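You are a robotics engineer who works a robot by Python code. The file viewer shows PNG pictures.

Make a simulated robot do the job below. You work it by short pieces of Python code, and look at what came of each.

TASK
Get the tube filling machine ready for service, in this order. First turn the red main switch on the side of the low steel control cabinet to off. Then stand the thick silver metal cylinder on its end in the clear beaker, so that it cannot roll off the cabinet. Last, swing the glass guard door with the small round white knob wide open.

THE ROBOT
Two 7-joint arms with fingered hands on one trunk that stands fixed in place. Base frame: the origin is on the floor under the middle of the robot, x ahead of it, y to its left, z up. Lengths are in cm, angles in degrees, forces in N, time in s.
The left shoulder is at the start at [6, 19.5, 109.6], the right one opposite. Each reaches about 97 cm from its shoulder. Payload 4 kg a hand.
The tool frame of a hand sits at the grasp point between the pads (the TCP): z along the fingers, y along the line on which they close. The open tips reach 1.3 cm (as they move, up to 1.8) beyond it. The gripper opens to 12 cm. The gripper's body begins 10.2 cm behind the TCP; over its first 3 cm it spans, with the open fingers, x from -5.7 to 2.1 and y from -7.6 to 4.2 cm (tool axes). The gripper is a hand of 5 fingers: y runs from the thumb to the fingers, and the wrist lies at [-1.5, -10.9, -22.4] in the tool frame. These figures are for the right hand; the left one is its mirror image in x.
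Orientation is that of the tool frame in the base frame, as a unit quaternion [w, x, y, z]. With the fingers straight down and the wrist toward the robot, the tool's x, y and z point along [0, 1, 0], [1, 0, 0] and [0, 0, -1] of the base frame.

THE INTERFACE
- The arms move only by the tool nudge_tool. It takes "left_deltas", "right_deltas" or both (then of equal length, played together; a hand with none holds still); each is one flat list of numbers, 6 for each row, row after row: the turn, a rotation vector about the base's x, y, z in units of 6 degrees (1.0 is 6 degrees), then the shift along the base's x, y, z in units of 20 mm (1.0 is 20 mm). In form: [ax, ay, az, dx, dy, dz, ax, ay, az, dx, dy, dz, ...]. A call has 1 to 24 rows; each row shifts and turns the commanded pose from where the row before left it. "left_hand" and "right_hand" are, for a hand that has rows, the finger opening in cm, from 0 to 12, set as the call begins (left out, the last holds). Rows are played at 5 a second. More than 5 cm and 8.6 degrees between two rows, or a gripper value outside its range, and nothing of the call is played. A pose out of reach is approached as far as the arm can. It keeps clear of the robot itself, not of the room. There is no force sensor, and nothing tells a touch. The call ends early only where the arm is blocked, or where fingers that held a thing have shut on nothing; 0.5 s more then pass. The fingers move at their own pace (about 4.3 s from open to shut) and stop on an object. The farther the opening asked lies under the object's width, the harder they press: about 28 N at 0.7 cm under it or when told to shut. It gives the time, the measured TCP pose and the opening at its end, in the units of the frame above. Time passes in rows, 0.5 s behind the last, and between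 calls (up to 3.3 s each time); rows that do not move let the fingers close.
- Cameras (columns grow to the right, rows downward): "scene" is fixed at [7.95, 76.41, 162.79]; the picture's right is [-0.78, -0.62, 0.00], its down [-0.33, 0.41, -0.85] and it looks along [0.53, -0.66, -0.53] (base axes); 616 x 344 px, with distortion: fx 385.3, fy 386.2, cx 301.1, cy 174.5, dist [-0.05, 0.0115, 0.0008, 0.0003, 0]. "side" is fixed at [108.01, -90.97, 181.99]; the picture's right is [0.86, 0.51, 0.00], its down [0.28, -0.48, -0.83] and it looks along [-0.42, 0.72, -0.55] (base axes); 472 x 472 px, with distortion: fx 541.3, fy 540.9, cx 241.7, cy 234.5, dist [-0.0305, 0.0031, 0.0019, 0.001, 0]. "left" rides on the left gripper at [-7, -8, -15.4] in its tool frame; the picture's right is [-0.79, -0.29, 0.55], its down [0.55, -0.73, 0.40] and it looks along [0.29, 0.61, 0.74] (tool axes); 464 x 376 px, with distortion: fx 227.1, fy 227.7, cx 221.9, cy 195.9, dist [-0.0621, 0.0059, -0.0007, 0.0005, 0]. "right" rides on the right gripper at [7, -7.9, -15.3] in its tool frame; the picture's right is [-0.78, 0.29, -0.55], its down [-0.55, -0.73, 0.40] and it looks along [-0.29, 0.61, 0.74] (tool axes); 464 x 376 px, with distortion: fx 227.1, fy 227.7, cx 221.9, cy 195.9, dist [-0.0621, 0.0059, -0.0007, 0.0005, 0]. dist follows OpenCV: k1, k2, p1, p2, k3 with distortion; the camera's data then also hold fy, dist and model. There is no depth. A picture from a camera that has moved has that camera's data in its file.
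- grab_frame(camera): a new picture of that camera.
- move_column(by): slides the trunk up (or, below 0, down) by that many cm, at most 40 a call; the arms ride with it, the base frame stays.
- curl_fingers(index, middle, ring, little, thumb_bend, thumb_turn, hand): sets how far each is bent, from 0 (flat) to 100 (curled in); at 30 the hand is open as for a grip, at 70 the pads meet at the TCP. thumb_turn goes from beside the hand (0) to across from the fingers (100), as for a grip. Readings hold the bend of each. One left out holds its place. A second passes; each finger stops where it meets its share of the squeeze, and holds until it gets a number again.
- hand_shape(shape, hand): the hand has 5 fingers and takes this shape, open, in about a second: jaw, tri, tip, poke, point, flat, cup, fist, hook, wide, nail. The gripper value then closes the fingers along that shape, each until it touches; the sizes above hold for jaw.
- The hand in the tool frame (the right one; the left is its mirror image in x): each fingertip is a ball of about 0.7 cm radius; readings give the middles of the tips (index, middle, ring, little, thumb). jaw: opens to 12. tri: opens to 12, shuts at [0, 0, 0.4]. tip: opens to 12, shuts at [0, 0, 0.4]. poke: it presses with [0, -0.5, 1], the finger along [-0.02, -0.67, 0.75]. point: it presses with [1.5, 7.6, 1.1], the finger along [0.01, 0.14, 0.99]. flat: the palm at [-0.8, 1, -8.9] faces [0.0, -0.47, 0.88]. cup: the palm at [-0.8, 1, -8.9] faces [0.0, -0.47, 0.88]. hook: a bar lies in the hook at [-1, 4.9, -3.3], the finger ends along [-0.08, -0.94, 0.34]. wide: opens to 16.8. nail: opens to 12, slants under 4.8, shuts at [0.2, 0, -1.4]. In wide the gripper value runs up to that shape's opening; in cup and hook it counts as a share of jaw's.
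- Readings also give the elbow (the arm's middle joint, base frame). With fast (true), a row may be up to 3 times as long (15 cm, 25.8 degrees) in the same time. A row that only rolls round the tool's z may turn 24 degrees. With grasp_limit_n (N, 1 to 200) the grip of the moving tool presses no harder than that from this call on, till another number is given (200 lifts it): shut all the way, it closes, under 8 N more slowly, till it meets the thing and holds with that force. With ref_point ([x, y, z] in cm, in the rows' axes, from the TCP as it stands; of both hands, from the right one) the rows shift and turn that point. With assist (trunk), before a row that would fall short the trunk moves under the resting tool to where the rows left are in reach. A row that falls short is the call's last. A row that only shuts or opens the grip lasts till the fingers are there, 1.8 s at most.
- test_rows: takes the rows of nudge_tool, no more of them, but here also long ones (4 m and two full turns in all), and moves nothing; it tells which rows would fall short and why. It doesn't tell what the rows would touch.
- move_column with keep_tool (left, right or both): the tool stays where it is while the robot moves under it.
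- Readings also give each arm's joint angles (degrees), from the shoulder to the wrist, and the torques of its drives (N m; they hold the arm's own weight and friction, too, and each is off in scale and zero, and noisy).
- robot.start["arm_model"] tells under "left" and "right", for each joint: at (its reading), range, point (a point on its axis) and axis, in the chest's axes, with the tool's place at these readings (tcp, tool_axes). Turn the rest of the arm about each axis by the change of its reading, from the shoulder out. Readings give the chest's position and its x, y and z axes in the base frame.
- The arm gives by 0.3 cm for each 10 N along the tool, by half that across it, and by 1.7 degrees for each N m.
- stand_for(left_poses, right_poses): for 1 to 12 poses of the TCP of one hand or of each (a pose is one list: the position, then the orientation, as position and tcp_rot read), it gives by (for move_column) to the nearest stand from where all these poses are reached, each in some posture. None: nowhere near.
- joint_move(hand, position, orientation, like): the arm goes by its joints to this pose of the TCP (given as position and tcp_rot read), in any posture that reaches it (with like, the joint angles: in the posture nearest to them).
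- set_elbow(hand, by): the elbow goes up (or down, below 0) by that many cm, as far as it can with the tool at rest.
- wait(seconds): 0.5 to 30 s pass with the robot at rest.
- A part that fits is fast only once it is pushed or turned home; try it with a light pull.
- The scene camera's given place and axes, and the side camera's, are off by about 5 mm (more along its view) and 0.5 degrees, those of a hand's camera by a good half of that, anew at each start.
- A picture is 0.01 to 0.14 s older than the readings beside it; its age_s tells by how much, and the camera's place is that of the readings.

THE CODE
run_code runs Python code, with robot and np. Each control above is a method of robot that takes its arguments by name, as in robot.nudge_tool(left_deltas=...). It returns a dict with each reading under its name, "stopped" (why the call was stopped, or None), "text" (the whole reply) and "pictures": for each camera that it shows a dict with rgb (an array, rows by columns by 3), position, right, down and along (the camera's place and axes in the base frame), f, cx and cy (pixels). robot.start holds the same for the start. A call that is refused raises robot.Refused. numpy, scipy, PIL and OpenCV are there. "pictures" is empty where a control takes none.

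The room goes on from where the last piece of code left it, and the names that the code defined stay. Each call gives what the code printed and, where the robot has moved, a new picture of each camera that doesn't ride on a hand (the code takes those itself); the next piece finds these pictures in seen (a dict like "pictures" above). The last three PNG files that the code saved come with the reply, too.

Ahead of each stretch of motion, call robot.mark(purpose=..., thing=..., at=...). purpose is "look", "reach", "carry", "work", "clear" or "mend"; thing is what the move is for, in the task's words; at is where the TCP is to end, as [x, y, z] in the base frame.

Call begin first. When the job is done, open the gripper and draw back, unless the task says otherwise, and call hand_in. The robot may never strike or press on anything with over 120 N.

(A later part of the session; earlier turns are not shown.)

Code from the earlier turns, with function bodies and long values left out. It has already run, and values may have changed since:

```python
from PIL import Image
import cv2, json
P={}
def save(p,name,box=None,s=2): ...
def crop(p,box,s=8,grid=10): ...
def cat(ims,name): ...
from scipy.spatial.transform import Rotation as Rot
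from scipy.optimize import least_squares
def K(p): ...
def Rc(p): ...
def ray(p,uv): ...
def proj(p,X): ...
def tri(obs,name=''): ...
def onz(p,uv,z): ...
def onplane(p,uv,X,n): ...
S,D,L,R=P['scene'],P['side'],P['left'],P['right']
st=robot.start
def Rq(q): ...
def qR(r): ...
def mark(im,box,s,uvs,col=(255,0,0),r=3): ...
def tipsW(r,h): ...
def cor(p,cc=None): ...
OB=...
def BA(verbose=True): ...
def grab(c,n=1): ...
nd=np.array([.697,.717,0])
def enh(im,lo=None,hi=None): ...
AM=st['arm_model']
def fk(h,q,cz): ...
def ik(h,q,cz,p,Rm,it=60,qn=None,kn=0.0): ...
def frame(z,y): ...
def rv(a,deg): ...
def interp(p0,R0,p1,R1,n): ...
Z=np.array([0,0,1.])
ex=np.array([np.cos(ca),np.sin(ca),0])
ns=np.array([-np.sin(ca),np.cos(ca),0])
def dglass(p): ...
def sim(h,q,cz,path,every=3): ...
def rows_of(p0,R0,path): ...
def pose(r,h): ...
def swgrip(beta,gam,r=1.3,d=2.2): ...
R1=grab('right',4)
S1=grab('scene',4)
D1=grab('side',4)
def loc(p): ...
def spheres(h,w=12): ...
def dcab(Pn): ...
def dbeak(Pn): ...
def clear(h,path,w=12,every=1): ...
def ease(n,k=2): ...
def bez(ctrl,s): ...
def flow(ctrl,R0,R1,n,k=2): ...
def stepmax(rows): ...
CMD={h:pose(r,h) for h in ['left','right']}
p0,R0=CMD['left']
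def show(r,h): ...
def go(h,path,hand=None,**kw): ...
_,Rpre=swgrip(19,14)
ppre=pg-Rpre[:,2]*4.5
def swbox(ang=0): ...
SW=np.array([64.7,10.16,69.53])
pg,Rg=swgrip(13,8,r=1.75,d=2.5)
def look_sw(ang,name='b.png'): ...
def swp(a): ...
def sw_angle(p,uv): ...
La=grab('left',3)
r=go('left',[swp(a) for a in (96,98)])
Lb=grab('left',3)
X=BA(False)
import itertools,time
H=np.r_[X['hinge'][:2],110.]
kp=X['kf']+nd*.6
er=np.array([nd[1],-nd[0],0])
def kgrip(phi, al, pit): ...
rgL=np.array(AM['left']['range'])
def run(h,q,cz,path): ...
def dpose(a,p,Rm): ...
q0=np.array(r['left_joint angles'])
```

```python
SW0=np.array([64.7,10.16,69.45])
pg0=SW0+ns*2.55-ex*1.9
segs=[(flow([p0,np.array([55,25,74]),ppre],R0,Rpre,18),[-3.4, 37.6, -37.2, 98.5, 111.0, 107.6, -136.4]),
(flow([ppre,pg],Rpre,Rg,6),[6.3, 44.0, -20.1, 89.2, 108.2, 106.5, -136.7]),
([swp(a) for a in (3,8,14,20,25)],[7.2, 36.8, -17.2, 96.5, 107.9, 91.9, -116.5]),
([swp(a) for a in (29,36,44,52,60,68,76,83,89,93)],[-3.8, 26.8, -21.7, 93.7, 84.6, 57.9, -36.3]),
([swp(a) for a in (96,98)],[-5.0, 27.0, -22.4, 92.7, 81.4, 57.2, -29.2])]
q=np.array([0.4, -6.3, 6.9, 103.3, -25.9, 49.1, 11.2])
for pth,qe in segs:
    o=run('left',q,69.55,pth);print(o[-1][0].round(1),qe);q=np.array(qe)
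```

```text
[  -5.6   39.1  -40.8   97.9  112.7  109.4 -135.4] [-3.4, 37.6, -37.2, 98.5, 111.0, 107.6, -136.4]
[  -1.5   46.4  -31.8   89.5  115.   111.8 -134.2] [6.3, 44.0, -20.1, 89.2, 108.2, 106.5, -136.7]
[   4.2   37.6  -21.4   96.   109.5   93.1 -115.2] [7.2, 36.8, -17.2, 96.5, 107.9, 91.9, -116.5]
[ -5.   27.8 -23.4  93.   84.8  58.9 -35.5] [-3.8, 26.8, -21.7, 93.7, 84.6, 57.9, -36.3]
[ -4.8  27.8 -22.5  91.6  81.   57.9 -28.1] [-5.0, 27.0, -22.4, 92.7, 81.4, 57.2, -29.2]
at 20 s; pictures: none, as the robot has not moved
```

```python
def ik2(h,q,cz,p,Rm,it=8,kl=0.5):
    q=np.array(q,float);rg=np.array(AM[h]['range'])
    for k in range(it):
        t,Rr,PP,AA=fk(h,q,cz)
        e=np.r_[(p-t)/30,cv2.Rodrigues(Rm@Rr.T)[0].ravel()]
        J=np.vstack([np.cross(AA,t-PP).T/30,AA.T])
        if k>1 and np.linalg.norm(e)<1e-3:break
        Ji=J.T@np.linalg.inv(J@J.T+1e-3*np.eye(6));dq=Ji@e
        if k==0:
            g=np.maximum(rg[:,0]+18-q,0)-np.maximum(q-(rg[:,1]-18),0)
            dq+=(np.eye(7)-Ji@J)@np.radians(g)*kl
        m=np.abs(dq).max()
        if m>.2:dq*=.2/m
        q=np.clip(q+np.degrees(dq),rg[:,0]+1,rg[:,1]-1)
    return q,np.linalg.norm(e)*30,PP,np.linalg.svd(J,compute_uv=False)[-1]
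def run2(h,q,cz,path):
    out=[]
    for p,Rm in path:
        o=ik2(h,q,cz,p,Rm);q=o[0];out.append(o)
        if o[1]>1.5:break
    return out
rng=np.random.default_rng(0);t0=time.time();res=[]
for phi,al,pit in itertools.product([0,30,60,90,120],[-30,-15,0,15],[0]):
    Rk=kgrip(phi,al,pit);sols=[]
    for q3 in (-30,20,60,100):
        for q5 in (-120,-40,40,120):
            q,e,_,_=ik2('left',[-10,50,q3,55,q5,45,0],69.55,kp,Rk,it=40)
            if e<.1 and all(np.abs(q-s).max()>15 for s in sols):sols.append(q)
    for q in sols:
        o=run2('left',q,69.55,[dpose(a,kp,Rk) for a in range(0,91,5)])
        if len(o)==19 and max(x[1] for x in o)<.3:
            Q=np.array([x[0] for x in o]);mg=np.minimum(Q-rgL[:,0],rgL[:,1]-Q).min()
            res.append((min(x[3] for x in o),phi,al,pit,mg,np.abs(np.diff(Q,axis=0)).max(),Q,[o[i][2][3].round(0) for i in(0,9,18)]))
print(time.time()-t0)
for x in sorted(res,key=lambda x:x[5])[:40]: print('%.2f'%x[0],x[1:4],'mg %.0f step %.0f'%x[4:6],x[6][0].round(0),x[6][-1].round(0),*x[7])
```

```text
2.285193681716919
0.26 (0, -30, 0) mg 2 step 12 [-18.  38.   9.  55.  21. -48. -60.] [-78. -82.   8. 134. -12.  22.  12.] [29. 21. 96.] [ -2.  34. 101.] [-2. 54. 66.]
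0.19 (0, -30, 0) mg 7 step 17 [-44.  50. -52.  50.  45. -37. -36.] [-44. -77.  -5. 122.  56.  43. -48.] [28. 10. 95.] [10. 44. 94.] [-18.  45.  73.]
0.11 (120, 15, 0) mg 21 step 19 [-28.  43.  -6.  42. -71.  34. -67.] [-101.  -62.   16.  111.  -16.   75.  -95.] [30. 16. 95.] [ 2. 39. 99.] [11. 54. 78.]
0.08 (120, 15, 0) mg 21 step 19 [-15.  44.  24.  43. -95.  42. -65.] [ -86.  -63.   14.  108.   -4.   73. -108.] [32. 19. 94.] [ -2.  35. 100.] [ 3. 54. 77.]
0.06 (90, 0, 0) mg 19 step 20 [ -15.   46.   25.   41. -106.   39.  -25.] [ -33.  -64.  -12.  116. -137.  -81.   42.] [32. 19. 93.] [ -3.  33. 101.] [-19.  42.  81.]
0.08 (90, 0, 0) mg 19 step 20 [-27.  45.  -6.  41. -84.  31. -23.] [-100.  -62.   17.  112.  -21.   68.  -60.] [31. 16. 95.] [ -0.  37. 100.] [10. 54. 78.]
0.08 (120, 15, 0) mg 20 step 22 [  -8.   49.   47.   42. -110.   48.  -68.] [ -81.  -64.   13.  107.    1.   73. -113.] [33. 20. 92.] [ -3.  34. 101.] [ 0. 54. 77.]
0.07 (30, -30, 0) mg 19 step 25 [-48.  53. -75.  43.  56.  -1. -51.] [-50. -65.  -5. 108.  46.  63. -61.] [28.  9. 95.] [ 1. 39. 98.] [-13.  48.  79.]
0.12 (0, -15, 0) mg 6 step 25 [-34.  50. -24.  37.  50. -50. -72.] [ -95.  -78.    5.  123.  125.  -39. -149.] [31. 12. 93.] [  5.  38. 100.] [ 8. 55. 68.]
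0.04 (120, 15, 0) mg 1 step 27 [-23.  50. -25.  14. 160. -40.  73.] [-101.  -62.   -2.  104.  163.  -75.   66.] [33. 17. 92.] [  2.  38. 100.] [12. 53. 79.]
0.01 (60, -30, 0) mg 20 step 30 [-19.  49.  25.  22. -75.  37. -19.] [-90. -58.   7. 100.  -0.  70. -42.] [33. 16. 93.] [  2.  37. 100.] [ 5. 53. 81.]
0.02 (60, -30, 0) mg 23 step 32 [-15.  49.  39.  25. -89.  39. -15.] [-57. -55.   1.  94.  31.  79. -69.] [33. 17. 92.] [ -1.  32. 102.] [-9. 48. 84.]
0.06 (90, 0, 0) mg 19 step 35 [  -9.   51.   48.   38. -121.   46.  -30.] [ -40.  -65.  -11.  115. -142.  -77.   47.] [34. 19. 91.] [ -3.  34. 101.] [-17.  45.  80.]
at 20 s; pictures: none, as the robot has not moved
```

```python
def cylpts(a,b,rad,n=24):
    d=(b-a)/np.linalg.norm(b-a);u=np.cross(d,[0.01,0.02,1] if abs(d[2])<.9 else [1,0,0]);u/=np.linalg.norm(u);v=np.cross(d,u)
    t=np.linspace(0,2*np.pi,n,endpoint=False);c=rad*(np.outer(np.cos(t),u)+np.outer(np.sin(t),v))
    return np.vstack([a+c,b+c])
def hulld(p,Pn,uvs):
    hh=cv2.convexHull(proj(cor(p),Pn).astype(np.float32)*100)
    return np.array([cv2.pointPolygonTest(hh,(float(u*100),float(v*100)),True)/100 for u,v in uvs])
def b2(box,s,pts): return [(box[0]+x/s-.5,box[1]+y/s-.5) for x,y in pts]
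silR=b2((55,25),6,[(512,540),(530,508),(575,490),(604,505),(650,575),(740,712),(835,862),(858,893),(820,925),(778,948),(750,905),(660,770),(570,630)])
silD=b2((235,325),8,[(208,779),(200,800),(212,845),(245,880),(300,735),(420,670),(530,612),(588,583),(620,608),(637,655),(615,682)])
silS=b2((245,175),8,[(450,300),(540,276),(628,253),(643,280)])
def f(x):
    Pn=cylpts(np.r_[x[0:2],x[4]],np.r_[x[2:4],x[4]],x[5],48)
    return np.r_[hulld(R1,Pn,silR),hulld(D,Pn,silD),hulld(S,Pn,silS)]
s=least_squares(f,[79.5,-7.6,72.9,-19.7,76.3,1.5],diff_step=1e-3,x_scale=1,loss='soft_l1');print(s.x,s.fun)
C1=np.r_[s.x[:2],s.x[4]];C2=np.r_[s.x[2:4],s.x[4]];CR=s.x[5];print(np.linalg.norm(C1-C2))
rimR=b2((55,25),6,[(115,160),(140,115),(210,93),(310,118),(410,180),(458,270),(430,330),(360,346),(170,262),(125,210)])
rimD=b2((235,325),8,[(470,185),(550,160),(630,185),(668,250),(640,308),(570,329),(500,310)])
rimL=b2((335,90),6,[(315,265),(360,190),(440,168),(510,195),(538,245),(500,298),(415,324),(345,308)])
def f(x):
    Pn=cylpts(x[:3],x[:3]+Z*1e-3,x[3],64)
    return np.r_[hulld(R1,Pn,rimR),hulld(D,Pn,rimD),hulld(L,Pn,rimL)]
s=least_squares(f,[74,-1.3,84.3,3.6],diff_step=1e-3,loss='soft_l1');print(s.x,s.fun);BK=s.x[:3];BR=s.x[3]
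D3=grab('side',8);R3=grab('right',8);S3=grab('scene',8)
cat([crop(D3,(295,390,325,420),16),crop(R3,(132,98,168,134),14),crop(S3,(275,203,305,233),16)],'a.png')
save(Lb,'b.png')
```

```text
[ 79.47  -7.66  72.91 -19.91  76.57   1.4 ] [-0.11 -0.42 -0.05 -0.3  -0.27 -0.21  0.35 -0.    0.48  0.06  0.38  0.11
  0.3  -0.25 -0.12 -0.52 -0.59  0.17 -0.12 -0.21 -0.08  0.47  0.41 -0.25
  0.79  0.75  0.38  0.02]
13.892915112648204
[74.15 -1.34 84.47  3.47] [ 0.48 -0.02 -0.72  0.   -0.09  0.48 -0.21 -0.32  0.69  0.27  0.   -0.08
 -0.03  0.41 -0.12 -0.28  0.06  0.01  0.1  -0.09  0.76 -0.63 -0.59 -0.46
 -0.47]
at 20 s; pictures: a.png, b.png
```

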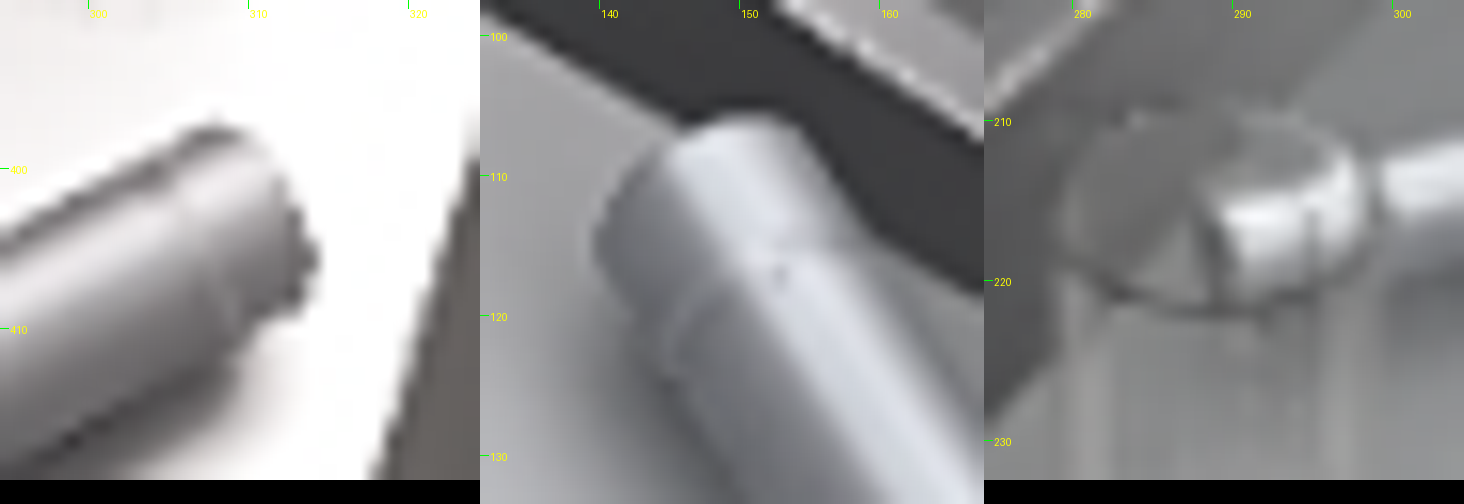

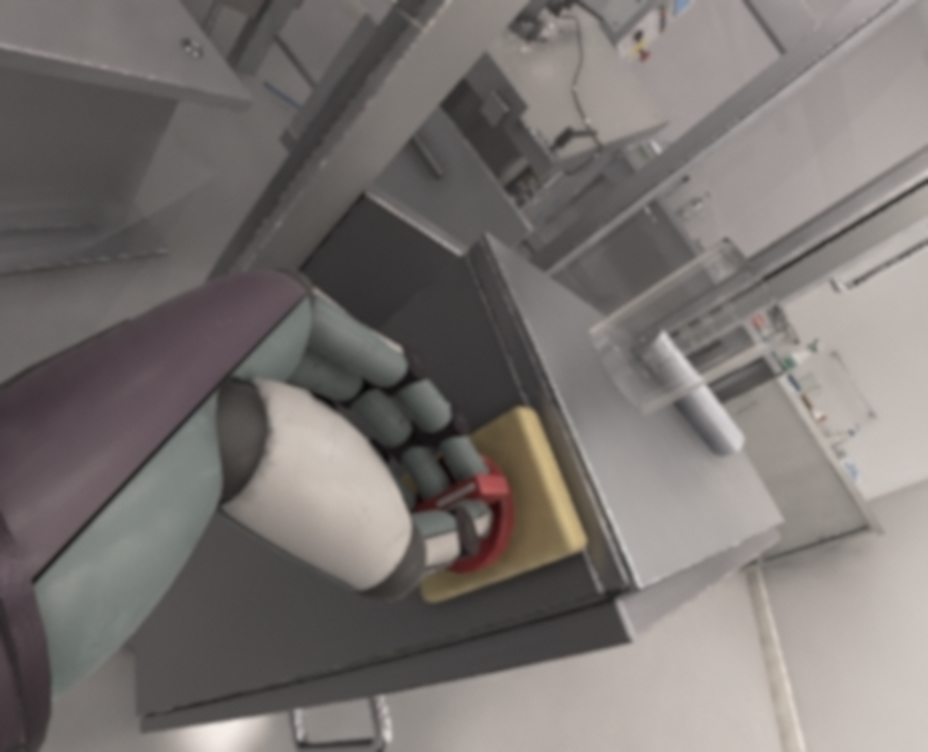

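```python
ZT=74.85;CR=1.48
C1[2]=C2[2]=76.4
ac=(C1-C2)/np.linalg.norm(C1-C2);yc=np.array([ac[1],-ac[0],0])
tau=35;dE=2.6
Rc0=frame(-Z*np.cos(np.radians(tau))+ac*np.sin(np.radians(tau)),yc)
pc=C2+ac*dE+Z*0.2
print((np.array([[.6,2.2,.5],[-1.1,2.2,.5],[0,-2.2,.4]])@Rc0.T+pc))
pcpre=pc+Z*4.5-ac*1.0
pathR=flow([CMD['right'][0],np.array([70,-20,90]),pcpre],CMD['right'][1],Rc0,12)
qr=sim('right',r['right_joint angles'],69.55,pathR+[(pc,Rc0)],4);clear('right',pathR+[(pc,Rc0)],8,3)
def sm(x): x=np.clip(x,0,1);return x*x*(3-2*x)
def upend(s,yaw=90):
    tl=90*min(s/.8,1);tl=90*np.sin(np.pi/2*min(s/.9,1))
    Rw=rv(Z,yaw*sm(s*.9+.1*s*s))@rv(yc,-tl)
    piv=C1-Z*CR  # lower edge of far end
    h=11.6*sm((s-.25)/.6)+.4*min(s/.25,1)
    e=piv+Rw@(C1-piv)+Z*h
    w=sm((s-.68)/.32);e[:2]=e[:2]*(1-w)+BK[:2]*w
    return (e+Rw@(pc-C1),Rw@Rc0),e,Rw@ac
for yaw in (80,100):
    U=[upend(s,yaw) for s in ease(28)]
    print(stepmax(rows_of(pc,Rc0,[u[0] for u in U])))
    sim('right',qr,69.55,[u[0] for u in U]+[(U[-1][0][0]-Z*d,U[-1][0][1]) for d in(3,6,9,11.7)],4)
clear('right',[u[0] for u in U]+[(U[-1][0][0]-Z*11.7,U[-1][0][1])],3,2)
for u in U[::2]:print(u[1],u[2])
```

```text
[[ 76.45 -17.97  76.53]
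 [ 75.79 -19.2   75.56]
 [ 72.31 -16.38  76.27]]
3 [ 64. -21.  90.] [ -8.  12.  13.  79. -33.  58.  34.] 0.0 0.0 elb [ 17. -29. 102.] wr [ 52. -25. 111.] gl 56.0
7 [ 71. -19.  86.] [ -6.  18.  10.  79. -31.  45.  49.] 0.0 0.0 elb [ 20. -28. 101.] wr [ 56. -26. 105.] gl 53.0
11 [ 74. -19.  81.] [ -7.  19.   5.  86. -32.  31.  63.] 0.0 0.0 elb [ 21. -28. 100.] wr [ 57. -26.  99.] gl 53.0
12 [ 74. -18.  77.] [ -9.  21.   1.  92. -36.  24.  68.] 0.0 0.0 elb [ 22. -28. 100.] wr [ 58. -25.  94.] gl 52.0
2 [ 62.  -21.   90.1] glass 40.5(5) cab 14.0(1) beaker 17.4(0)
5 [ 67.7 -20.1  87.9] glass 37.0(5) cab 11.8(2) beaker 15.3(0)
8 [ 71.8 -19.1  84.3] glass 34.7(0) cab 7.6(2) beaker 12.8(4)
11 [ 73.7 -18.5  81.1] glass 33.4(0) cab 4.0(2) beaker 11.2(4)
12 [ 74.1 -17.6  76.6] glass 32.5(0) cab -0.5(2) beaker 10.2(4)
(np.float64(6.3), np.float64(1.5))
3 [ 75. -17.  80.] [-14.  29.   4.  73. -42.  49.  60.] 0.0 0.0 elb [ 26. -25.  99.] wr [ 62. -19. 101.] gl 45.0
7 [ 77. -15.  84.] [-20.  54.  10.  27. -53.  79.  33.] 0.0 0.0 elb [ 35. -15.  90.] wr [ 67. -11. 106.] gl 35.0
11 [ 79. -12.  88.] [-19.  59.  40.  27. -90.  88.  17.] 3.8 1.7 elb [ 35. -13.  89.] wr [ 65.  -4. 107.] gl 31.0
15 [80. -9. 93.] [-24.  58.  35.  27. -90.  81.  -2.] 3.2 1.3 elb [ 34. -11.  90.] wr [ 63.   0. 109.] gl 30.0
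19 [79. -7. 97.] [-23.  52.  38.  34. -90.  71. -15.] 0.0 0.0 elb [ 32. -13.  92.] wr [ 60.   0. 112.] gl 32.0
23 [75. -3. 98.] [-15.  39.  42.  62. -87.  62. -11.] 0.0 0.0 elb [ 29. -20.  97.] wr [ 55.   1. 112.] gl 35.0
27 [74. -1. 98.] [-14.  37.  44.  66. -86.  61. -11.] 0.0 0.0 elb [ 28. -21.  97.] wr [ 54.   1. 112.] gl 36.0
31 [74. -1. 87.] [ -5.  34.  39.  89. -97.  50.  10.] 0.0 0.0 elb [ 28. -25.  97.] wr [ 54.   1. 101.] gl 36.0
(np.float64(7.0), np.float64(1.5))
3 [ 75. -17.  80.] [-13.  29.   4.  73. -41.  49.  59.] 0.0 0.0 elb [ 26. -25.  98.] wr [ 62. -20. 101.] gl 45.0
7 [ 78. -15.  84.] [-19.  56.  13.  23. -53.  80.  28.] 0.0 0.0 elb [ 35. -15.  89.] wr [ 67. -12. 106.] gl 36.0
11 [ 80. -12.  88.] [-19.  60.  44.  23. -90.  85.   9.] 3.0 1.2 elb [ 35. -13.  88.] wr [ 66.  -5. 108.] gl 32.0
15 [80. -9. 93.] [-23.  58.  44.  23. -90.  76. -15.] 1.1 0.5 elb [ 34. -11.  90.] wr [ 63.  -2. 110.] gl 32.0
19 [78. -7. 97.] [ -8.  43.  52.  54. -85.  62. -22.] 0.0 0.0 elb [ 31. -22.  94.] wr [ 59.  -5. 112.] gl 37.0
23 [75. -3. 98.] [  1.  36.  60.  69. -78.  53. -29.] 0.0 0.0 elb [ 28. -26.  96.] wr [ 55.  -6. 112.] gl 41.0
27 [74. -1. 98.] [  3.  36.  63.  71. -76.  52. -32.] 0.0 0.0 elb [ 28. -27.  96.] wr [ 54.  -6. 112.] gl 41.0
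31 [74. -1. 87.] [ 12.  32.  56.  94. -88.  35. -12.] 0.0 0.0 elb [ 27. -31.  96.] wr [ 54.  -6. 101.] gl 41.0
1 [ 74.3 -17.4  77.8] glass 32.9(0) cab 1.0(2) beaker 10.8(4)
3 [ 75.1 -16.9  80.2] glass 31.2(5) cab 3.8(1) beaker 10.3(4)
5 [ 76.4 -16.1  82.3] glass 28.1(17) cab 6.1(1) beaker 9.4(13)
7 [ 77.8 -14.9  84. ] glass 24.8(17) cab 7.9(0) beaker 8.4(13)
9 [ 79.1 -13.4  86. ] glass 22.7(17) cab 9.8(0) beaker 7.9(13)
11 [ 80.  -11.7  88.3] glass 20.3(6) cab 12.1(0) beaker 7.9(4)
13 [ 80.2 -10.   90.8] glass 18.9(6) cab 14.5(0) beaker 8.5(4)
15 [80.  -8.6 93.3] glass 18.4(5) cab 16.9(0) beaker 9.6(0)
17 [79.4 -7.6 95.4] glass 18.5(5) cab 19.1(0) beaker 10.7(0)
19 [78.5 -6.7 97.1] glass 18.8(11) cab 20.8(0) beaker 11.7(0)
21 [76.8 -5.  98.1] glass 18.8(11) cab 21.8(0) beaker 12.3(0)
23 [75.1 -3.  98.2] glass 18.7(11) cab 21.9(0) beaker 12.5(0)
25 [74.1 -1.5 98.2] glass 18.5(11) cab 21.9(0) beaker 12.5(0)
27 [74.  -1.3 98.2] glass 18.4(11) cab 21.9(0) beaker 12.4(0)
28 [74.  -1.3 86.5] glass 18.4(11) cab 10.2(0) beaker 1.3(0)
[79.5  -7.62 76.42] [ 0.47  0.88 -0.04]
[79.61 -7.39 76.49] [ 0.44  0.87 -0.21]
[79.7  -7.11 76.52] [ 0.35  0.84 -0.4 ]
[79.71 -6.84 76.5 ] [ 0.23  0.78 -0.58]
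[79.62 -6.61 76.65] [ 0.1   0.69 -0.72]
[79.44 -6.44 77.64] [-0.01  0.56 -0.83]
[79.18 -6.35 79.26] [-0.09  0.41 -0.91]
[78.9  -6.37 81.23] [-0.12  0.27 -0.95]
[78.63 -6.48 83.27] [-0.11  0.15 -0.98]
[78.38 -6.63 85.09] [-0.07  0.07 -0.99]
[77.46 -5.8  86.41] [-0.03  0.02 -1.  ]
[76.03 -4.02 86.93] [-0.01  0.   -1.  ]
[74.73 -2.19 86.92] [-0.  0. -1.]
[74.17 -1.37 86.92] [-0.  0. -1.]
at 20 s; pictures: none, as the robot has not moved
```

```python
pl,Rl=CMD['left']
pw=pl-Rl[:,2]*4-ex*1.0
qw=run2('left',q0,69.55,interp(pl,Rl,pw,Rl,3))[-1][0]
for phi,al,pit in itertools.product([-10,0,10],[-40,-30],[-12,0,12]):
    Rk=kgrip(phi,al,pit)
    qk,e,_,_=ik2('left',[-18,38,9,55,21,-48,-60],69.55,kp,Rk,it=40)
    ppk=kp-Rk[:,2]*6
    qp=ik2('left',qk,69.55,ppk,Rk,it=20)[0]
    jp=[fk('left',qw+(qp-qw)*s,69.55)[:2] for s in np.linspace(0,1,25)[1:]]
    o1=run2('left',qw,69.55,jp+interp(ppk,Rk,kp,Rk,4))
    o=run2('left',o1[-1][0],69.55,[dpose(a,kp,Rk) for a in range(0,91,5)])
    Q=np.array([x[0] for x in o])
    print((phi,al,pit),len(o1),len(o),'sv %.2f %.2f'%(min(x[3] for x in o1),min(x[3] for x in o)),'step %.0f'%np.abs(np.diff(Q,axis=0)).max() if len(o)>1 else '',Q[0].round(0),Q[-1].round(0),o[len(o)//2][2][3].round(0),o[-1][2][3].round(0),Q[:,3].max().round(0))
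```

```text
(-10, -40, -12) 28 13 sv 0.05 0.35 step 12 [ -1.  46.  35.  58. -14. -65. -41.] [  3. -36.  35. 146. -10. -75.  32.] [ 16.  30. 102.] [-12.  27.  99.] 146.0
(-10, -40, 0) 28 14 sv 0.02 0.31 step 11 [  0.  40.  37.  61.  -0. -53. -49.] [ -7. -48.  18. 146. -33. -57.  50.] [  7.  29. 104.] [-18.  30.  94.] 146.0
(-10, -40, 12) 21 1 sv 0.02 0.22  [ -51.   54.  -94.   65.  163.   26. -134.] [ -51.   54.  -94.   65.  163.   26. -134.] [27.  8. 96.] [27.  8. 96.] 65.0
(-10, -30, -12) 28 14 sv 0.05 0.31 step 14 [ -9.  48.  25.  51.  -4. -68. -49.] [-20. -46.  25. 146.   1. -59.  17.] [ 12.  29. 103.] [-16.  35.  93.] 146.0
(-10, -30, 0) 28 15 sv 0.05 0.28 step 13 [-10.  42.  26.  54.  11. -58. -58.] [-37. -59.  13. 146. -11. -28.  21.] [  7.  29. 104.] [-17.  42.  84.] 146.0
(-10, -30, 12) 28 11 sv 0.02 0.18 step 12 [ -48.   72. -119.   50.  152.   -3.  -72.] [-108.   75. -146.  123.  136.   70.  -68.] [ 17. -10.  85.] [-2. -7. 92.] 123.0
(0, -40, -12) 28 14 sv 0.05 0.36 step 11 [  5.  42.  42.  63. -14. -55. -49.] [  9. -46.  26. 146. -32. -77.  49.] [  9.  30. 103.] [-16.  24.  97.] 146.0
(0, -40, 0) 28 19 sv 0.05 0.30 step 13 [  4.  38.  44.  61.   4. -43. -61.] [-11. -64. -19. 141. -91. -82.  98.] [ -4.  25. 103.] [-23.  33.  84.] 146.0
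(0, -40, 12) 24 12 sv 0.02 0.17 step 11 [ -49.   52.  -92.   55.  163.   16. -122.] [-128.   53. -146.  117.  119.   76.  -85.] [  4.  12. 104.] [-8.  7. 99.] 117.0
(0, -30, -12) 28 13 sv 0.04 0.31 step 12 [ -5.  43.  29.  58.  -4. -60. -56.] [ -9. -39.  27. 146. -12. -62.  16.] [ 13.  29. 103.] [-14.  31.  97.] 146.0
(0, -30, 0) 28 19 sv 0.05 0.26 step 13 [ -8.  39.  28.  56.  14. -50. -68.] [-89. -83.   9. 138. -41.  24.  37.] [ -4.  30. 102.] [ 5. 55. 65.] 146.0
(0, -30, 12) 28 12 sv 0.01 0.16 step 12 [ -50.   63. -106.   49.  152.    0.  -97.] [-127.   62. -146.  120.  119.   67.  -82.] [ 7. -5. 95.] [-10.   3.  96.] 120.0
(10, -40, -12) 28 15 sv 0.03 0.33 step 14 [ 10.  40.  50.  65. -12. -43. -59.] [ 18. -50.  17. 146. -53. -88.  62.] [  6.  28. 104.] [-17.  20.  96.] 146.0
(10, -40, 0) 28 19 sv 0.04 0.22 step 18 [  5.  36.  45.  58.  14. -31. -77.] [ -5. -58. -18. 135. -94. -95.  93.] [ -5.  24. 103.] [-22.  30.  89.] 142.0
(10, -40, 12) 28 19 sv 0.01 0.07 step 16 [ -18.   33.    1.   42.   73.  -14. -107.] [-98. -72.   6. 118. -17.  47.   9.] [ -2.  36. 100.] [10. 55. 72.] 130.0
(10, -30, -12) 28 14 sv 0.05 0.31 step 11 [ -1.  39.  34.  62.  -2. -51. -65.] [ -8. -48.  17. 146. -37. -60.  33.] [  7.  29. 104.] [-18.  31.  94.] 146.0
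(10, -30, 0) 28 19 sv 0.03 0.14 step 21 [ -7.  36.  29.  55.  21. -40. -80.] [-106.  -80.   11.  134.  -49.   38.   34.] [ -5.  30. 102.] [15. 54. 68.] 144.0
(10, -30, 12) 28 12 sv 0.01 0.13 step 12 [ -48.   50.  -83.   45.  149.   -2. -124.] [-128.   59. -146.  115.  112.   68.  -86.] [  3.  10. 104.] [-10.   4.  97.] 115.0
at 20 s; pictures: none, as the robot has not moved
```

```python
Rk=kgrip(0,-35,0)
qk=ik2('left',[-18,38,9,55,21,-48,-60],69.55,kp,Rk,it=40)[0]
ppk=kp-Rk[:,2]*6;qp=ik2('left',qk,69.55,ppk,Rk,it=20)[0]
def camat(h,p,Rm):
    p0_,R0_=pose(st,h);c=dict(P[h]);T=Rm@R0_.T
    c['position']=p+T@(P[h]['position']-p0_)
    for k in('right','down','along'):c[k]=T@P[h][k]
    return c
jp=[fk('left',qw+(qp-qw)*s,69.55) for s in np.linspace(0,1,11)]
for j in jp:
    c=camat('left',j[0],j[1]);print(j[0],'z',j[1][:,2],'y',j[1][:,1],'cam',c['position'].round(0),proj(c,[BK,BK+Z*12,SW]).round(0).tolist())
clear('left',[j[:2] for j in jp],6)
print(np.degrees(Rot.from_matrix(Rk@Rl.T).as_rotvec()))
```

```text
[63.51 16.41 72.07] z [ 0.   -0.98 -0.2 ] y [ 0.98  0.04 -0.17] cam [57. 30. 83.] [[374.0, 157.0], [481.0, 96.0], [249.0, 255.0]]
[66.16 15.8  70.24] z [ 0.05 -0.92 -0.39] y [ 0.99  0.1  -0.09] cam [58. 26. 83.] [[418.0, 136.0], [558.0, 30.0], [277.0, 273.0]]
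[69.1  15.79 69.46] z [ 0.13 -0.82 -0.55] y [0.99 0.15 0.02] cam [60. 23. 84.] [[460.0, 109.0], [688.0, -101.0], [305.0, 300.0]]
[72.29 16.17 70.  ] z [ 0.24 -0.7  -0.68] y [0.97 0.18 0.16] cam [61. 20. 84.] [[497.0, 85.0], [1141.0, -552.0], [337.0, 344.0]]
[75.59 16.68 72.02] z [ 0.37 -0.55 -0.75] y [0.93 0.18 0.32] cam [62. 18. 85.] [[530.0, 70.0], [1987.0, -1588.0], [381.0, 416.0]]
[78.73 17.11 75.6 ] z [ 0.51 -0.4  -0.76] y [0.86 0.17 0.49] cam [64. 16. 86.] [[567.0, 74.0], [1705.0, -1561.0], [458.0, 558.0]]
[81.34 17.28 80.67] z [ 0.66 -0.26 -0.7 ] y [0.75 0.14 0.65] cam [65. 13. 88.] [[635.0, 105.0], [938.0, -692.0], [4346.0, 7279.0]]
[83.07 17.11 87.03] z [ 0.8  -0.12 -0.59] y [0.6  0.1  0.79] cam [66. 11. 91.] [[942.0, 181.0], [675.0, -288.0], [-364121.0, -711180.0]]
[83.55 16.6  94.33] z [ 0.91 -0.01 -0.42] y [0.42 0.06 0.9 ] cam [66.  9. 94.] [[129018.0, 28013.0], [711.0, -139.0], [-118.0, -598.0]]
[ 82.54  15.86 102.16] z [ 0.97  0.1  -0.22] y [0.22 0.03 0.98] cam [67.  7. 98.] [[-8991.0, -4119.0], [2461.0, -306.0], [103.0, -171.0]]
[ 79.91  15.05 110.  ] z [0.98 0.19 0.  ] y [-0. -0.  1.] cam [ 66.   5. 102.] [[-122.0, -65.0], [-679402.0, -142358.0], [168.0, -92.0]]
0 [63.5 16.4 72.1] glass 2.8(18) cab 6.1(0) beaker 14.2(0)
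1 [66.2 15.8 70.2] glass 3.4(18) cab 5.2(0) beaker 13.0(0)
2 [69.1 15.8 69.5] glass 4.2(18) cab 4.8(0) beaker 12.7(0)
3 [72.3 16.2 70. ] glass 3.3(11) cab 4.7(0) beaker 13.1(4)
4 [75.6 16.7 72. ] glass 0.8(11) cab 4.8(0) beaker 13.0(4)
5 [78.7 17.1 75.6] glass -1.1(11) cab 5.0(4) beaker 13.5(4)
6 [81.3 17.3 80.7] glass -2.0(11) cab 5.7(4) beaker 12.3(17)
7 [83.1 17.1 87. ] glass -1.7(11) cab 10.2(4) beaker 11.0(17)
8 [83.6 16.6 94.3] glass -0.2(11) cab 13.9(18) beaker 11.0(17)
9 [ 82.5  15.9 102.2] glass 2.3(2) cab 15.3(18) beaker 12.7(17)
10 [ 79.9  15.1 110. ] glass 5.5(2) cab 17.2(18) beaker 15.6(18)
[ 76.74 -75.18  62.3 ]
at 20 s; pictures: none, as the robot has not moved
```

```python
def flowR(ctrl,Rs,n,k=2):
    out=[]
    for s in ease(n,k):
        c=list(Rs)
        while len(c)>1:c=[Rot.from_rotvec(Rot.from_matrix(b@a.T).as_rotvec()*s).as_matrix()@a for a,b in zip(c[:-1],c[1:])]
        out.append((bez(ctrl,s),c[0]))
    return out
pW=np.array([60,22,88.]);RW=frame([.2,-.78,-.58],[.97,.2,.1])
pathA=flowR([pl,pl-Rl[:,2]*6-ex*1.0+Z*1,np.array([60,21,79]),pW],[Rl,Rl,RW,RW],12)
clear('left',pathA,6)
oA=run2('left',q0,69.55,pathA);print(oA[-1][0],oA[-1][2][3])
print(proj(camat('left',pW,RW),[BK-Z*9,BK,BK+Z*12,SW]))
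for Rm_ in [frame([.6,-.2,-.75],[.8,.1,.6]),frame([.6,0,-.8],[.8,.1,.6])]:
    pathB=flowR([pW,np.array([66,15,96]),ppk-Rk[:,2]*6,ppk],[RW,Rm_,Rk],22)
    oB=run2('left',oA[-1][0],69.55,pathB+interp(ppk,Rk,kp,Rk,4))
    for o in oB[::3]+oB[-1:]:print(o[0].round(0),round(o[1],2),o[2][3].round(0),round(o[3],2))
    print(stepmax(rows_of(pW,RW,pathB)))
clear('left',pathB,6,3)
```

```text
0 [64.4 13.2 71.5] glass 4.4(18) cab 2.8(0) beaker 11.0(0)
1 [64.1 14.3 72. ] glass 4.0(18) cab 3.9(0) beaker 12.1(0)
2 [63.7 15.7 73. ] glass 3.7(18) cab 5.5(0) beaker 13.6(0)
3 [63.1 17.  74.2] glass 3.8(18) cab 6.9(0) beaker 15.1(0)
4 [62.5 18.1 75.5] glass 4.3(18) cab 8.2(0) beaker 16.4(0)
5 [61.9 19.1 77.1] glass 5.0(18) cab 9.6(0) beaker 17.6(0)
6 [61.3 19.9 78.9] glass 5.9(18) cab 11.0(0) beaker 18.6(0)
7 [60.8 20.6 80.8] glass 6.7(18) cab 12.7(0) beaker 19.5(0)
8 [60.4 21.2 83. ] glass 7.5(18) cab 14.4(4) beaker 20.2(0)
9 [60.1 21.6 85.4] glass 7.8(12) cab 16.1(4) beaker 20.8(0)
10 [60.  21.9 87.1] glass 7.7(12) cab 17.3(4) beaker 21.3(0)
11 [60. 22. 88.] glass 7.6(12) cab 18.0(4) beaker 21.5(0)
[-22.78   0.28 -26.7   91.64  36.11  42.05  -3.05] [  9.89  31.69 102.61]
[[310.15 232.79]
 [337.84 198.27]
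 [387.47 134.59]
 [256.93 296.19]]
[-24.  -0. -26.  92.  34.  40.  -2.] 0.0 [ 10.  32. 103.] 0.24
[-29.  -1. -20.  93.  11.  28.  13.] 0.0 [  9.  31. 103.] 0.17
[-31.  -0. -14.  97. -28.  18.  43.] 0.0 [  9.  31. 103.] 0.11
[-31.   2. -16. 100. -86.  12.  91.] 0.01 [ 11.  30. 103.] 0.07
[ -28.    7.  -16.   95. -131.   15.  127.] 0.0 [ 13.  29. 103.] 0.11
[ -24.   12.  -13.   89. -153.   26.  141.] 0.0 [ 16.  27. 103.] 0.19
[ -22.   19.  -12.   84. -163.   41.  148.] 1.79 [ 20.  26. 101.] 0.3
[ -22.   19.  -12.   84. -163.   41.  148.] 1.79 [ 20.  26. 101.] 0.3
(np.float64(5.5), np.float64(1.9))
[-24.  -0. -26.  92.  33.  40.  -1.] 0.0 [ 10.  32. 103.] 0.24
[-29.  -1. -18.  95.   2.  28.  21.] 0.01 [  9.  31. 103.] 0.17
[-30.  -0. -12.  99. -43.  20.  55.] 0.0 [  9.  30. 103.] 0.12
[-31.   3. -13.  99. -85.  20.  87.] 0.01 [ 11.  29. 103.] 0.12
[ -31.    8.  -14.   95. -119.   23.  112.] 0.0 [ 14.  28. 103.] 0.15
[ -27.   13.  -13.   89. -145.   30.  131.] 0.0 [ 17.  27. 103.] 0.22
[ -23.   20.  -12.   84. -163.   42.  145.] 0.37 [ 20.  26. 101.] 0.31
[ -23.   22.  -14.   82. -163.   47.  149.] 3.01 [ 22.  25. 101.] 0.35
(np.float64(5.6), np.float64(1.9))
2 [61.9 20.1 90.6] glass 7.8(11) cab 18.0(4) beaker 20.0(0)
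5 [64.8 17.8 94.8] glass 7.8(11) cab 19.6(4) beaker 19.5(0)
8 [67.9 16.2 99.2] glass 7.8(11) cab 22.3(4) beaker 19.1(4)
11 [ 71.   15.2 103.3] glass 7.7(11) cab 25.4(4) beaker 20.0(4)
14 [ 74.1  14.7 106.8] glass 7.5(11) cab 27.5(18) beaker 21.9(4)
17 [ 77.1  14.7 109.1] glass 6.8(2) cab 23.1(18) beaker 21.1(17)
20 [ 79.6  15.  110. ] glass 5.6(2) cab 17.9(18) beaker 16.3(17)
21 [ 79.9  15.1 110. ] glass 5.5(2) cab 17.2(18) beaker 15.6(18)
at 20 s; pictures: none, as the robot has not moved
```

```python
pW=np.array([59,20,90.])
pathA=flowR([pl,pl-Rl[:,2]*6.5-ex*1.0+Z*1,np.array([60,20,79]),pW],[Rl,Rl,RW,RW],12)
oA=run2('left',q0,69.55,pathA);qW=oA[-1][0];print(qW,qp)
jp=[fk('left',qW+(qp-qW)*s,69.55)[:2] for s in np.linspace(0,1,11)]
clear('left',jp,6)
print(stepmax(rows_of(pl,Rl,pathA)));clear('left',pathA,5,2)
```

```text
[-25.43  -2.61 -23.87  93.45  29.19  39.73   4.72] [-18.17  25.89   9.1   74.35  18.22 -52.28 -53.54]
0 [59. 20. 90.] glass 9.8(12) cab 18.2(4) beaker 20.7(0)
1 [63.  19.4 91.3] glass 7.4(11) cab 17.9(4) beaker 19.4(0)
2 [66.7 18.7 93. ] glass 5.5(11) cab 18.1(4) beaker 18.7(4)
3 [70.1 18.  95. ] glass 4.2(11) cab 18.8(4) beaker 17.4(4)
4 [73.  17.2 97.2] glass 3.4(11) cab 20.0(4) beaker 17.0(4)
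5 [75.5 16.5 99.5] glass 3.1(11) cab 21.6(4) beaker 17.5(4)
6 [ 77.4  15.8 101.9] glass 3.3(11) cab 23.0(18) beaker 18.7(4)
7 [ 78.8  15.2 104.3] glass 3.8(11) cab 21.4(18) beaker 20.2(17)
8 [ 79.7  14.9 106.5] glass 4.6(11) cab 19.9(18) beaker 18.3(17)
9 [ 80.   14.8 108.4] glass 5.0(2) cab 18.5(18) beaker 16.8(17)
10 [ 79.9  15.1 110. ] glass 5.5(2) cab 17.2(18) beaker 15.6(18)
(np.float64(4.3), np.float64(2.9))
1 [64.1 14.4 72.1] glass 3.9(18) cab 4.1(0) beaker 12.3(0)
3 [63.1 17.  74.2] glass 3.9(18) cab 6.9(0) beaker 15.2(0)
5 [61.8 18.7 77.4] glass 5.4(18) cab 9.3(0) beaker 17.3(0)
7 [60.4 19.6 81.5] glass 7.7(18) cab 12.2(0) beaker 18.8(0)
9 [59.4 20.  86.9] glass 9.5(12) cab 15.9(4) beaker 19.9(0)
11 [59. 20. 90.] glass 9.8(12) cab 18.2(4) beaker 20.8(0)
at 20 s; pictures: none, as the robot has not moved
```

```python
robot.mark(purpose='clear',thing='red main switch',at=pW.tolist())
r=go('left',[CMD['left']]*3+pathA,5)
L4=grab('left',4);save(L4,'a.png');look_sw(90)
```

```text
t 24.3 stopped None
left [59.01 19.89 89.88] err [ 0.01 -0.11 -0.12] roterr [-0.25 -0.24  0.19]
  gripper_width 5.25
  bend [53.0, 53.0, 53.0, 53.0, 52.0, 100.0]
  fingertips [[-0.69, 3.23, 0.35], [1.08, 3.26, 0.42], [2.79, 3.27, 0.0], [4.21, 3.66, -1.53], [-0.05, -3.42, 0.48]]
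  joint angles [-22.3, -3.0, -20.5, 94.0, 29.4, 39.2, 4.6]
  joint torques [-4.35, -7.13, 4.88, -9.72, 0.2, -0.59, -0.1]
  elbow [8.18, 32.19, 102.66]
  chest [0.14, -0.01, 69.53]
at 24 s; pictures: scene, side, a.png, b.png
```

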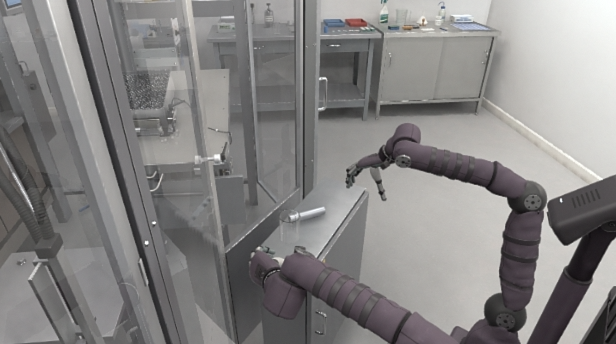

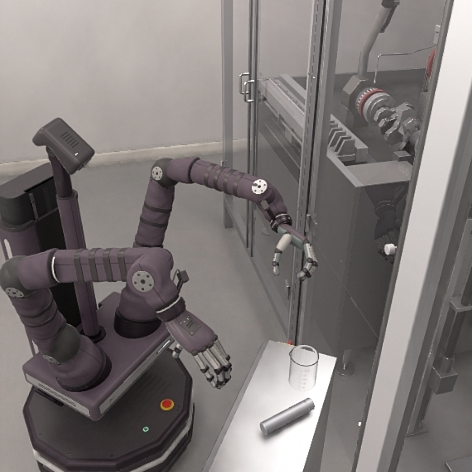

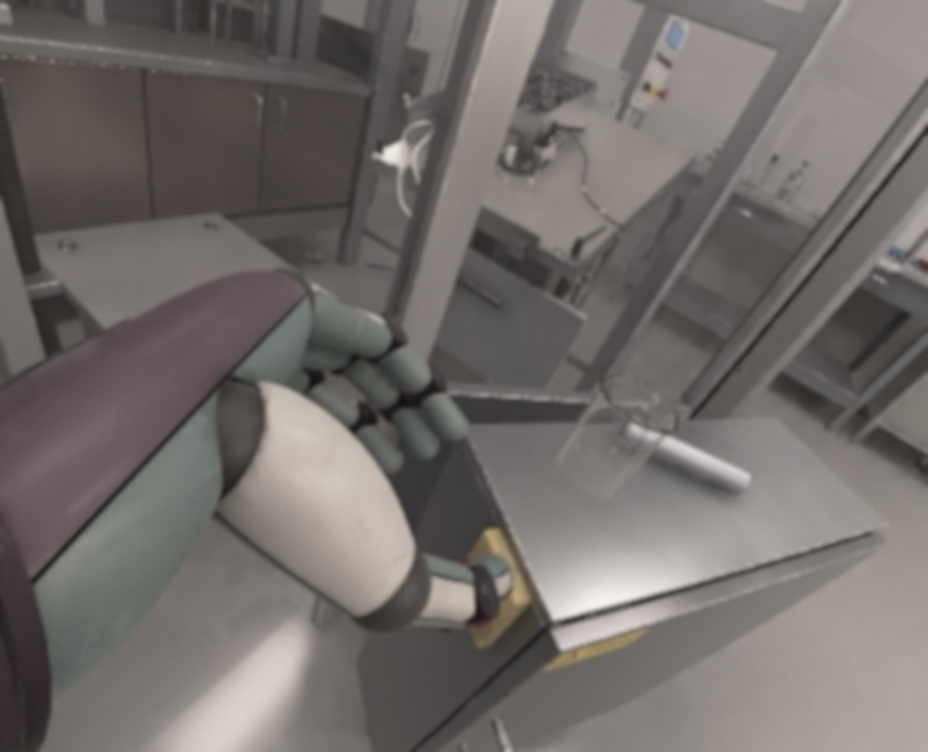

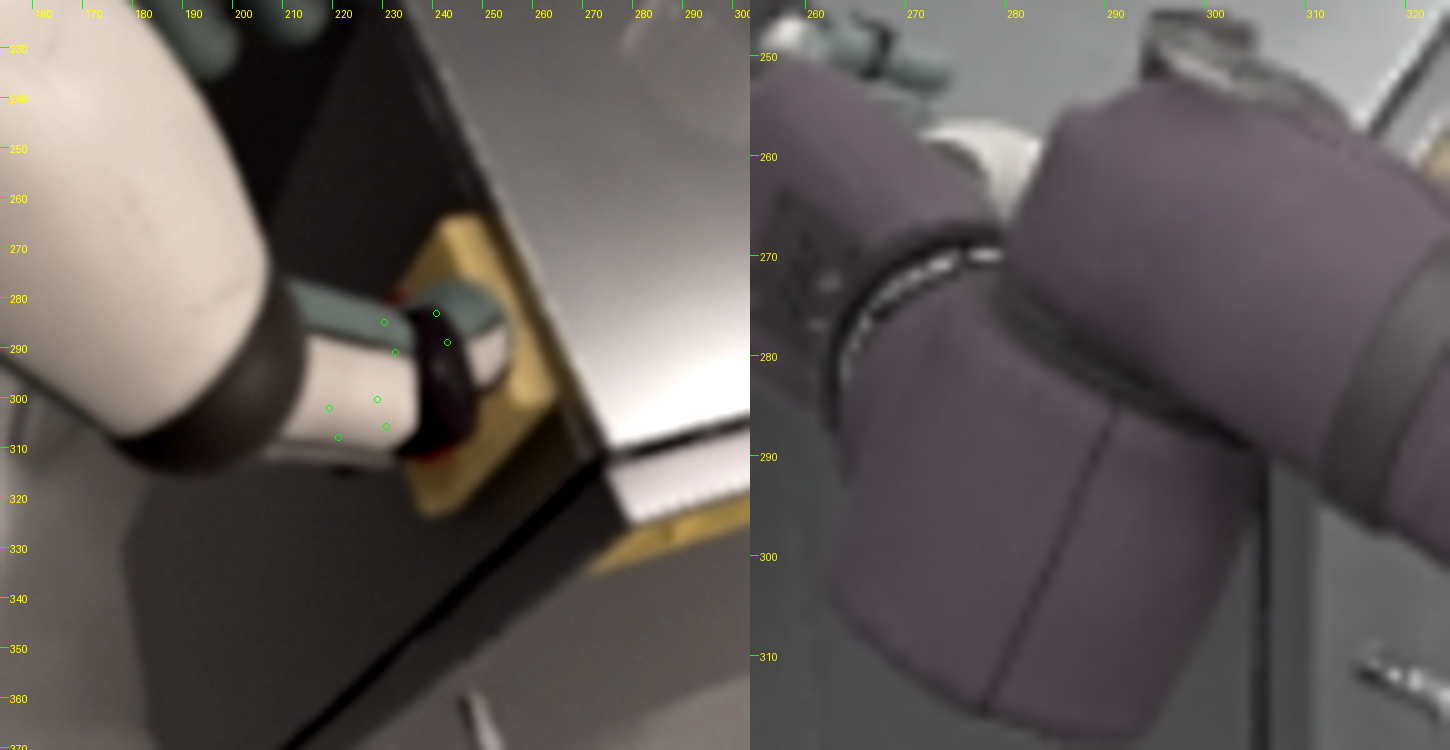

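```python
D4=grab('side',4);b=(270,325,310,360);b1=(195,255,265,330)
cat([mark(mark(crop(D4,b,18),b,18,proj(cor(D4),swbox(90)),(0,255,0)),b,18,proj(cor(D4),swbox(0)),(0,0,255)),mark(mark(crop(L4,b1,9),b1,9,proj(cor(L4),swbox(90)),(0,255,0)),b1,9,proj(cor(L4),swbox(0)),(0,255,255))],'a.png')
tau=18;dE=2.45
Rc0=frame(-Z*np.cos(np.radians(tau))+ac*np.sin(np.radians(tau)),yc)
pc=C2+ac*dE+Z*0.35
print((np.array([[.6,2.2,.5],[-1.1,2.2,.5],[0,-2.2,.4]])@Rc0.T+pc))
pcpre=pc+Z*4.5-ac*.5
pathR=flow([CMD['right'][0],np.array([70,-20,90]),pcpre],CMD['right'][1],Rc0,12)
qr=run2('right',r['right_joint angles'],69.55,pathR+[(pc,Rc0)])[-1][0];clear('right',pathR+[(pc,Rc0)],8,3)
def upend(s,yaw=90):
    Rw=Rot.from_rotvec(Rot.from_matrix(rv(Z,yaw)@rv(yc,-90)).as_rotvec()*min(1,s/.9)).as_matrix()
    pe=BK+Z*2.3+rv(Z,yaw)@rv(yc,-90)@(pc-C1)
    p=bez([pc,pc+Z*12+ac*1,np.array([74,-15,99.]),pe],s)
    return (p,Rw@Rc0),p+Rw@(C1-pc)
for yaw in (80,100):
    U=[upend(s,yaw) for s in ease(24)]
    pth=[u[0] for u in U];print(stepmax(rows_of(pc,Rc0,pth)))
    pth+=[(pth[-1][0]-Z*d,pth[-1][1]) for d in(3,6,9,11.6)]
    o=run2('right',qr,69.55,pth)
    for x in o[3::4]:print(x[0].round(0),round(x[1],2),x[2][3].round(0),x[2][5].round(0))
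clear('right',pth,3,4)
print([ (u[1].round(0).tolist(),float(dbeak(u[1][None])[0].round(1))) for u in U[::2]])
```

```text
[[ 76.35 -18.15  76.46]
 [ 75.59 -19.58  75.93]
 [ 72.19 -16.6   76.37]]
2 [ 62.  -21.   90.1] glass 40.3(5) cab 14.0(1) beaker 17.4(0)
5 [ 67.8 -20.   88. ] glass 36.5(5) cab 11.9(1) beaker 15.3(0)
8 [ 71.9 -18.9  84.4] glass 33.9(5) cab 8.2(1) beaker 12.7(4)
11 [ 73.8 -18.2  81.2] glass 32.8(5) cab 4.9(2) beaker 10.9(4)
12 [ 74.1 -17.8  76.8] glass 32.3(5) cab 0.4(2) beaker 10.4(4)
(np.float64(5.8), np.float64(1.7))
[-15.  26.   4.  79. -55.  47.  58.] 0.0 [ 24. -25. 100.] [ 60. -17. 102.]
[-20.  26.   5.  77. -64.  50.  44.] 0.0 [ 23. -24. 100.] [ 58. -13. 106.]
[-23.  25.   5.  78. -74.  48.  31.] 0.0 [ 22. -23. 101.] [ 56.  -9. 108.]
[-26.  24.   6.  82. -84.  45.  19.] 0.0 [ 22. -22. 101.] [ 53.  -5. 108.]
[-29.  23.   6.  86. -94.  40.   8.] 0.0 [ 21. -22. 102.] [ 51.  -1. 107.]
[-32.  27.   6.  83. -95.  42.   6.] 0.0 [ 22. -19. 101.] [ 51.   3. 107.]
[ -29.   28.    3.   99. -117.   40.   32.] 0.0 [ 23. -20. 101.] [51.  3. 95.]
(np.float64(6.4), np.float64(1.7))
[-15.  24.   4.  83. -56.  42.  58.] 0.0 [ 23. -26. 100.] [ 59. -17. 101.]
[-18.  21.   5.  85. -66.  39.  44.] 0.0 [ 21. -25. 101.] [ 56. -15. 105.]
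[-19.  18.   6.  87. -75.  32.  29.] 0.0 [ 20. -26. 102.] [ 54. -13. 106.]
[-19.  16.   7.  91. -82.  24.  13.] 0.0 [ 18. -26. 102.] [ 52. -11. 107.]
[-20.  16.   9.  93. -85.  16.  -7.] 0.0 [ 18. -26. 102.] [ 51.  -9. 107.]
[-23.  19.  10.  91. -88.  18.  -8.] 0.0 [ 20. -24. 102.] [ 51.  -5. 107.]
[  -6.   22.   18.  103. -143.   18.   42.] 0.0 [ 22. -27. 100.] [51. -5. 95.]
3 [ 74.2 -17.3  81.5] glass 31.3(5) cab 5.3(4) beaker 11.1(13)
7 [ 74.3 -16.3  87.4] glass 29.4(5) cab 10.8(4) beaker 10.6(0)
11 [ 74.2 -14.3  92.3] glass 27.6(5) cab 15.7(4) beaker 10.8(0)
15 [ 74.1 -11.1  95.9] glass 25.7(5) cab 19.6(4) beaker 11.6(0)
19 [73.9 -6.2 97.9] glass 22.8(11) cab 19.8(17) beaker 12.3(0)
23 [73.8 -1.2 98.2] glass 19.2(11) cab 19.5(17) beaker 12.5(0)
27 [73.8 -1.2 86.6] glass 19.2(11) cab 8.5(17) beaker 1.4(0)
[([79.0, -8.0, 77.0], 4.5), ([78.0, -7.0, 78.0], 3.4), ([77.0, -6.0, 80.0], 2.4), ([76.0, -6.0, 81.0], 1.7), ([75.0, -6.0, 82.0], 1.5), ([74.0, -7.0, 83.0], 1.6), ([74.0, -7.0, 84.0], 1.8), ([73.0, -7.0, 85.0], 2.0), ([73.0, -7.0, 86.0], 2.2), ([74.0, -6.0, 86.0], 2.2), ([74.0, -5.0, 87.0], 2.4), ([74.0, -2.0, 87.0], 3.8)]
at 24 s; pictures: a.png
```

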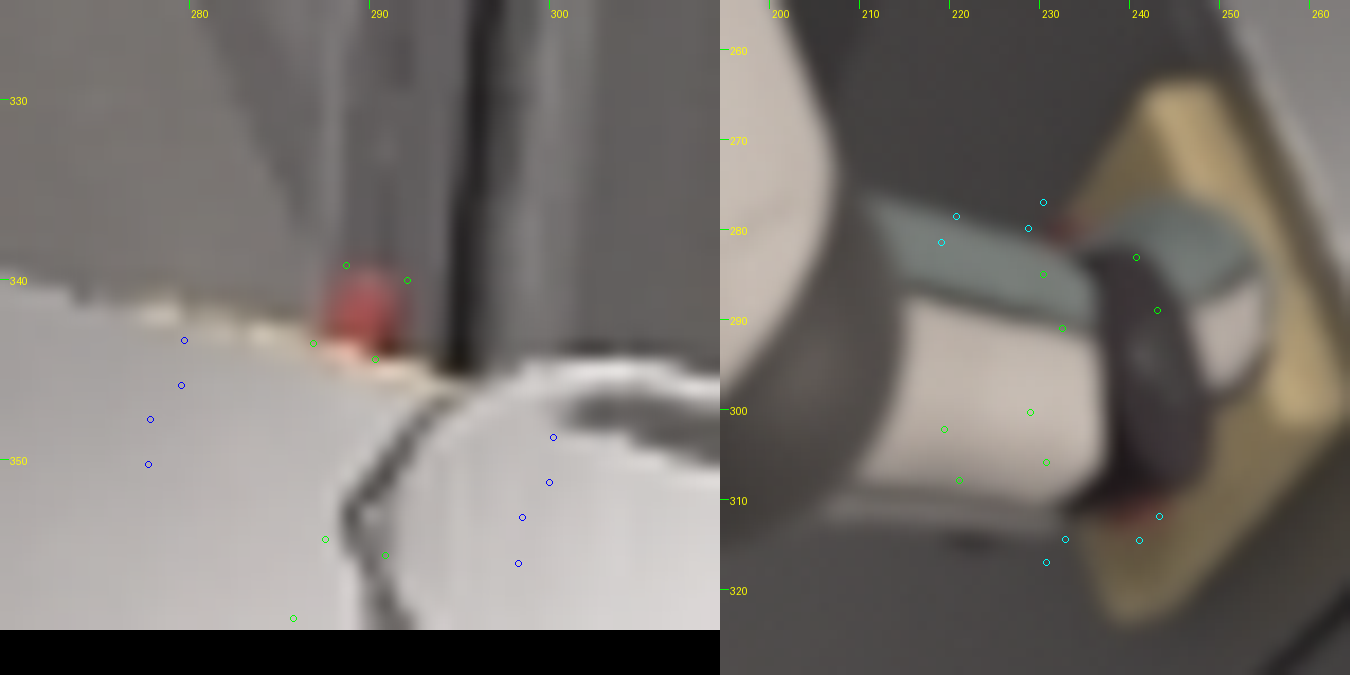

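```python
robot.mark(purpose='reach',thing='thick silver metal cylinder',at=pc.round(1).tolist())
r=robot.hand_shape(shape='tri',hand='right');show(r,'right')
r=go('right',pathR,6)
def look_cyl(a,b_,name='a.png',half=(95,45,40,50)):
    ims=[];out={}
    for c,hf in zip(['right','side','scene','left'],half):
        p=grab(c,3);out[c]=p;u=proj(cor(p),(a+b_)/2)[0].astype(int);s=int(560/(2*hf))+1
        bx=(u[0]-hf,u[1]-hf,u[0]+hf,u[1]+hf);im=crop(p,bx,s)
        mark(im,bx,s,proj(cor(p),cylpts(a,b_,CR,16)),(0,255,0),1)
        mark(im,bx,s,proj(cor(p),cylpts(BK,np.r_[BK[:2],ZT],BR,20)),(255,0,0),1);ims.append(im)
    w=max(i.width for i in ims);o=Image.new('RGB',(2*w,2*w))
    for i,im in enumerate(ims):o.paste(im,(i%2*w,i//2*w))
    o.save(name);return out
V=look_cyl(C1,C2)
```

```text
t 25.2 stopped None
right [ 57.06 -21.77  90.73] err [-0.16 -0.04  0.05] roterr [0. 0. 0.]
  gripper_width 12.0
  bend [30.0, 30.0, 93.0, 92.0, 30.0, 97.0]
  fingertips [[0.85, 6.72, 0.46], [-0.93, 6.67, 0.51], [-2.4, -1.03, -6.14], [-3.89, -1.2, -6.56], [-0.01, -6.67, 0.23]]
  joint angles [-9.8, 3.6, 14.4, 86.7, -34.4, 63.9, 25.4]
  joint torques [-3.07, -9.94, 4.38, -8.34, -1.29, -0.67, 0.23]
  elbow [11.82, -29.32, 103.03]
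  chest [0.14, -0.01, 69.53]
t 28.7 stopped None
right [ 73.63 -18.23  81.36] err [-0.2  -0.04  0.11] roterr [-0.22  0.04  0.01]
  gripper_width 6.21
  bend [50.0, 50.0, 95.0, 96.0, 49.0, 100.0]
  fingertips [[0.84, 3.61, 0.46], [-0.91, 3.66, 0.45], [-2.38, -1.09, -6.54], [-3.74, -1.14, -7.27], [0.02, -3.72, 0.29]]
  joint angles [-12.4, 25.1, 5.1, 76.7, -44.0, 49.6, 63.9]
  joint torques [-5.5, -16.04, 4.44, -8.97, -1.24, -0.55, 0.23]
  elbow [24.03, -25.81, 99.45]
  chest [0.17, -0.01, 69.53]
at 29 s; pictures: scene, side, a.png
```

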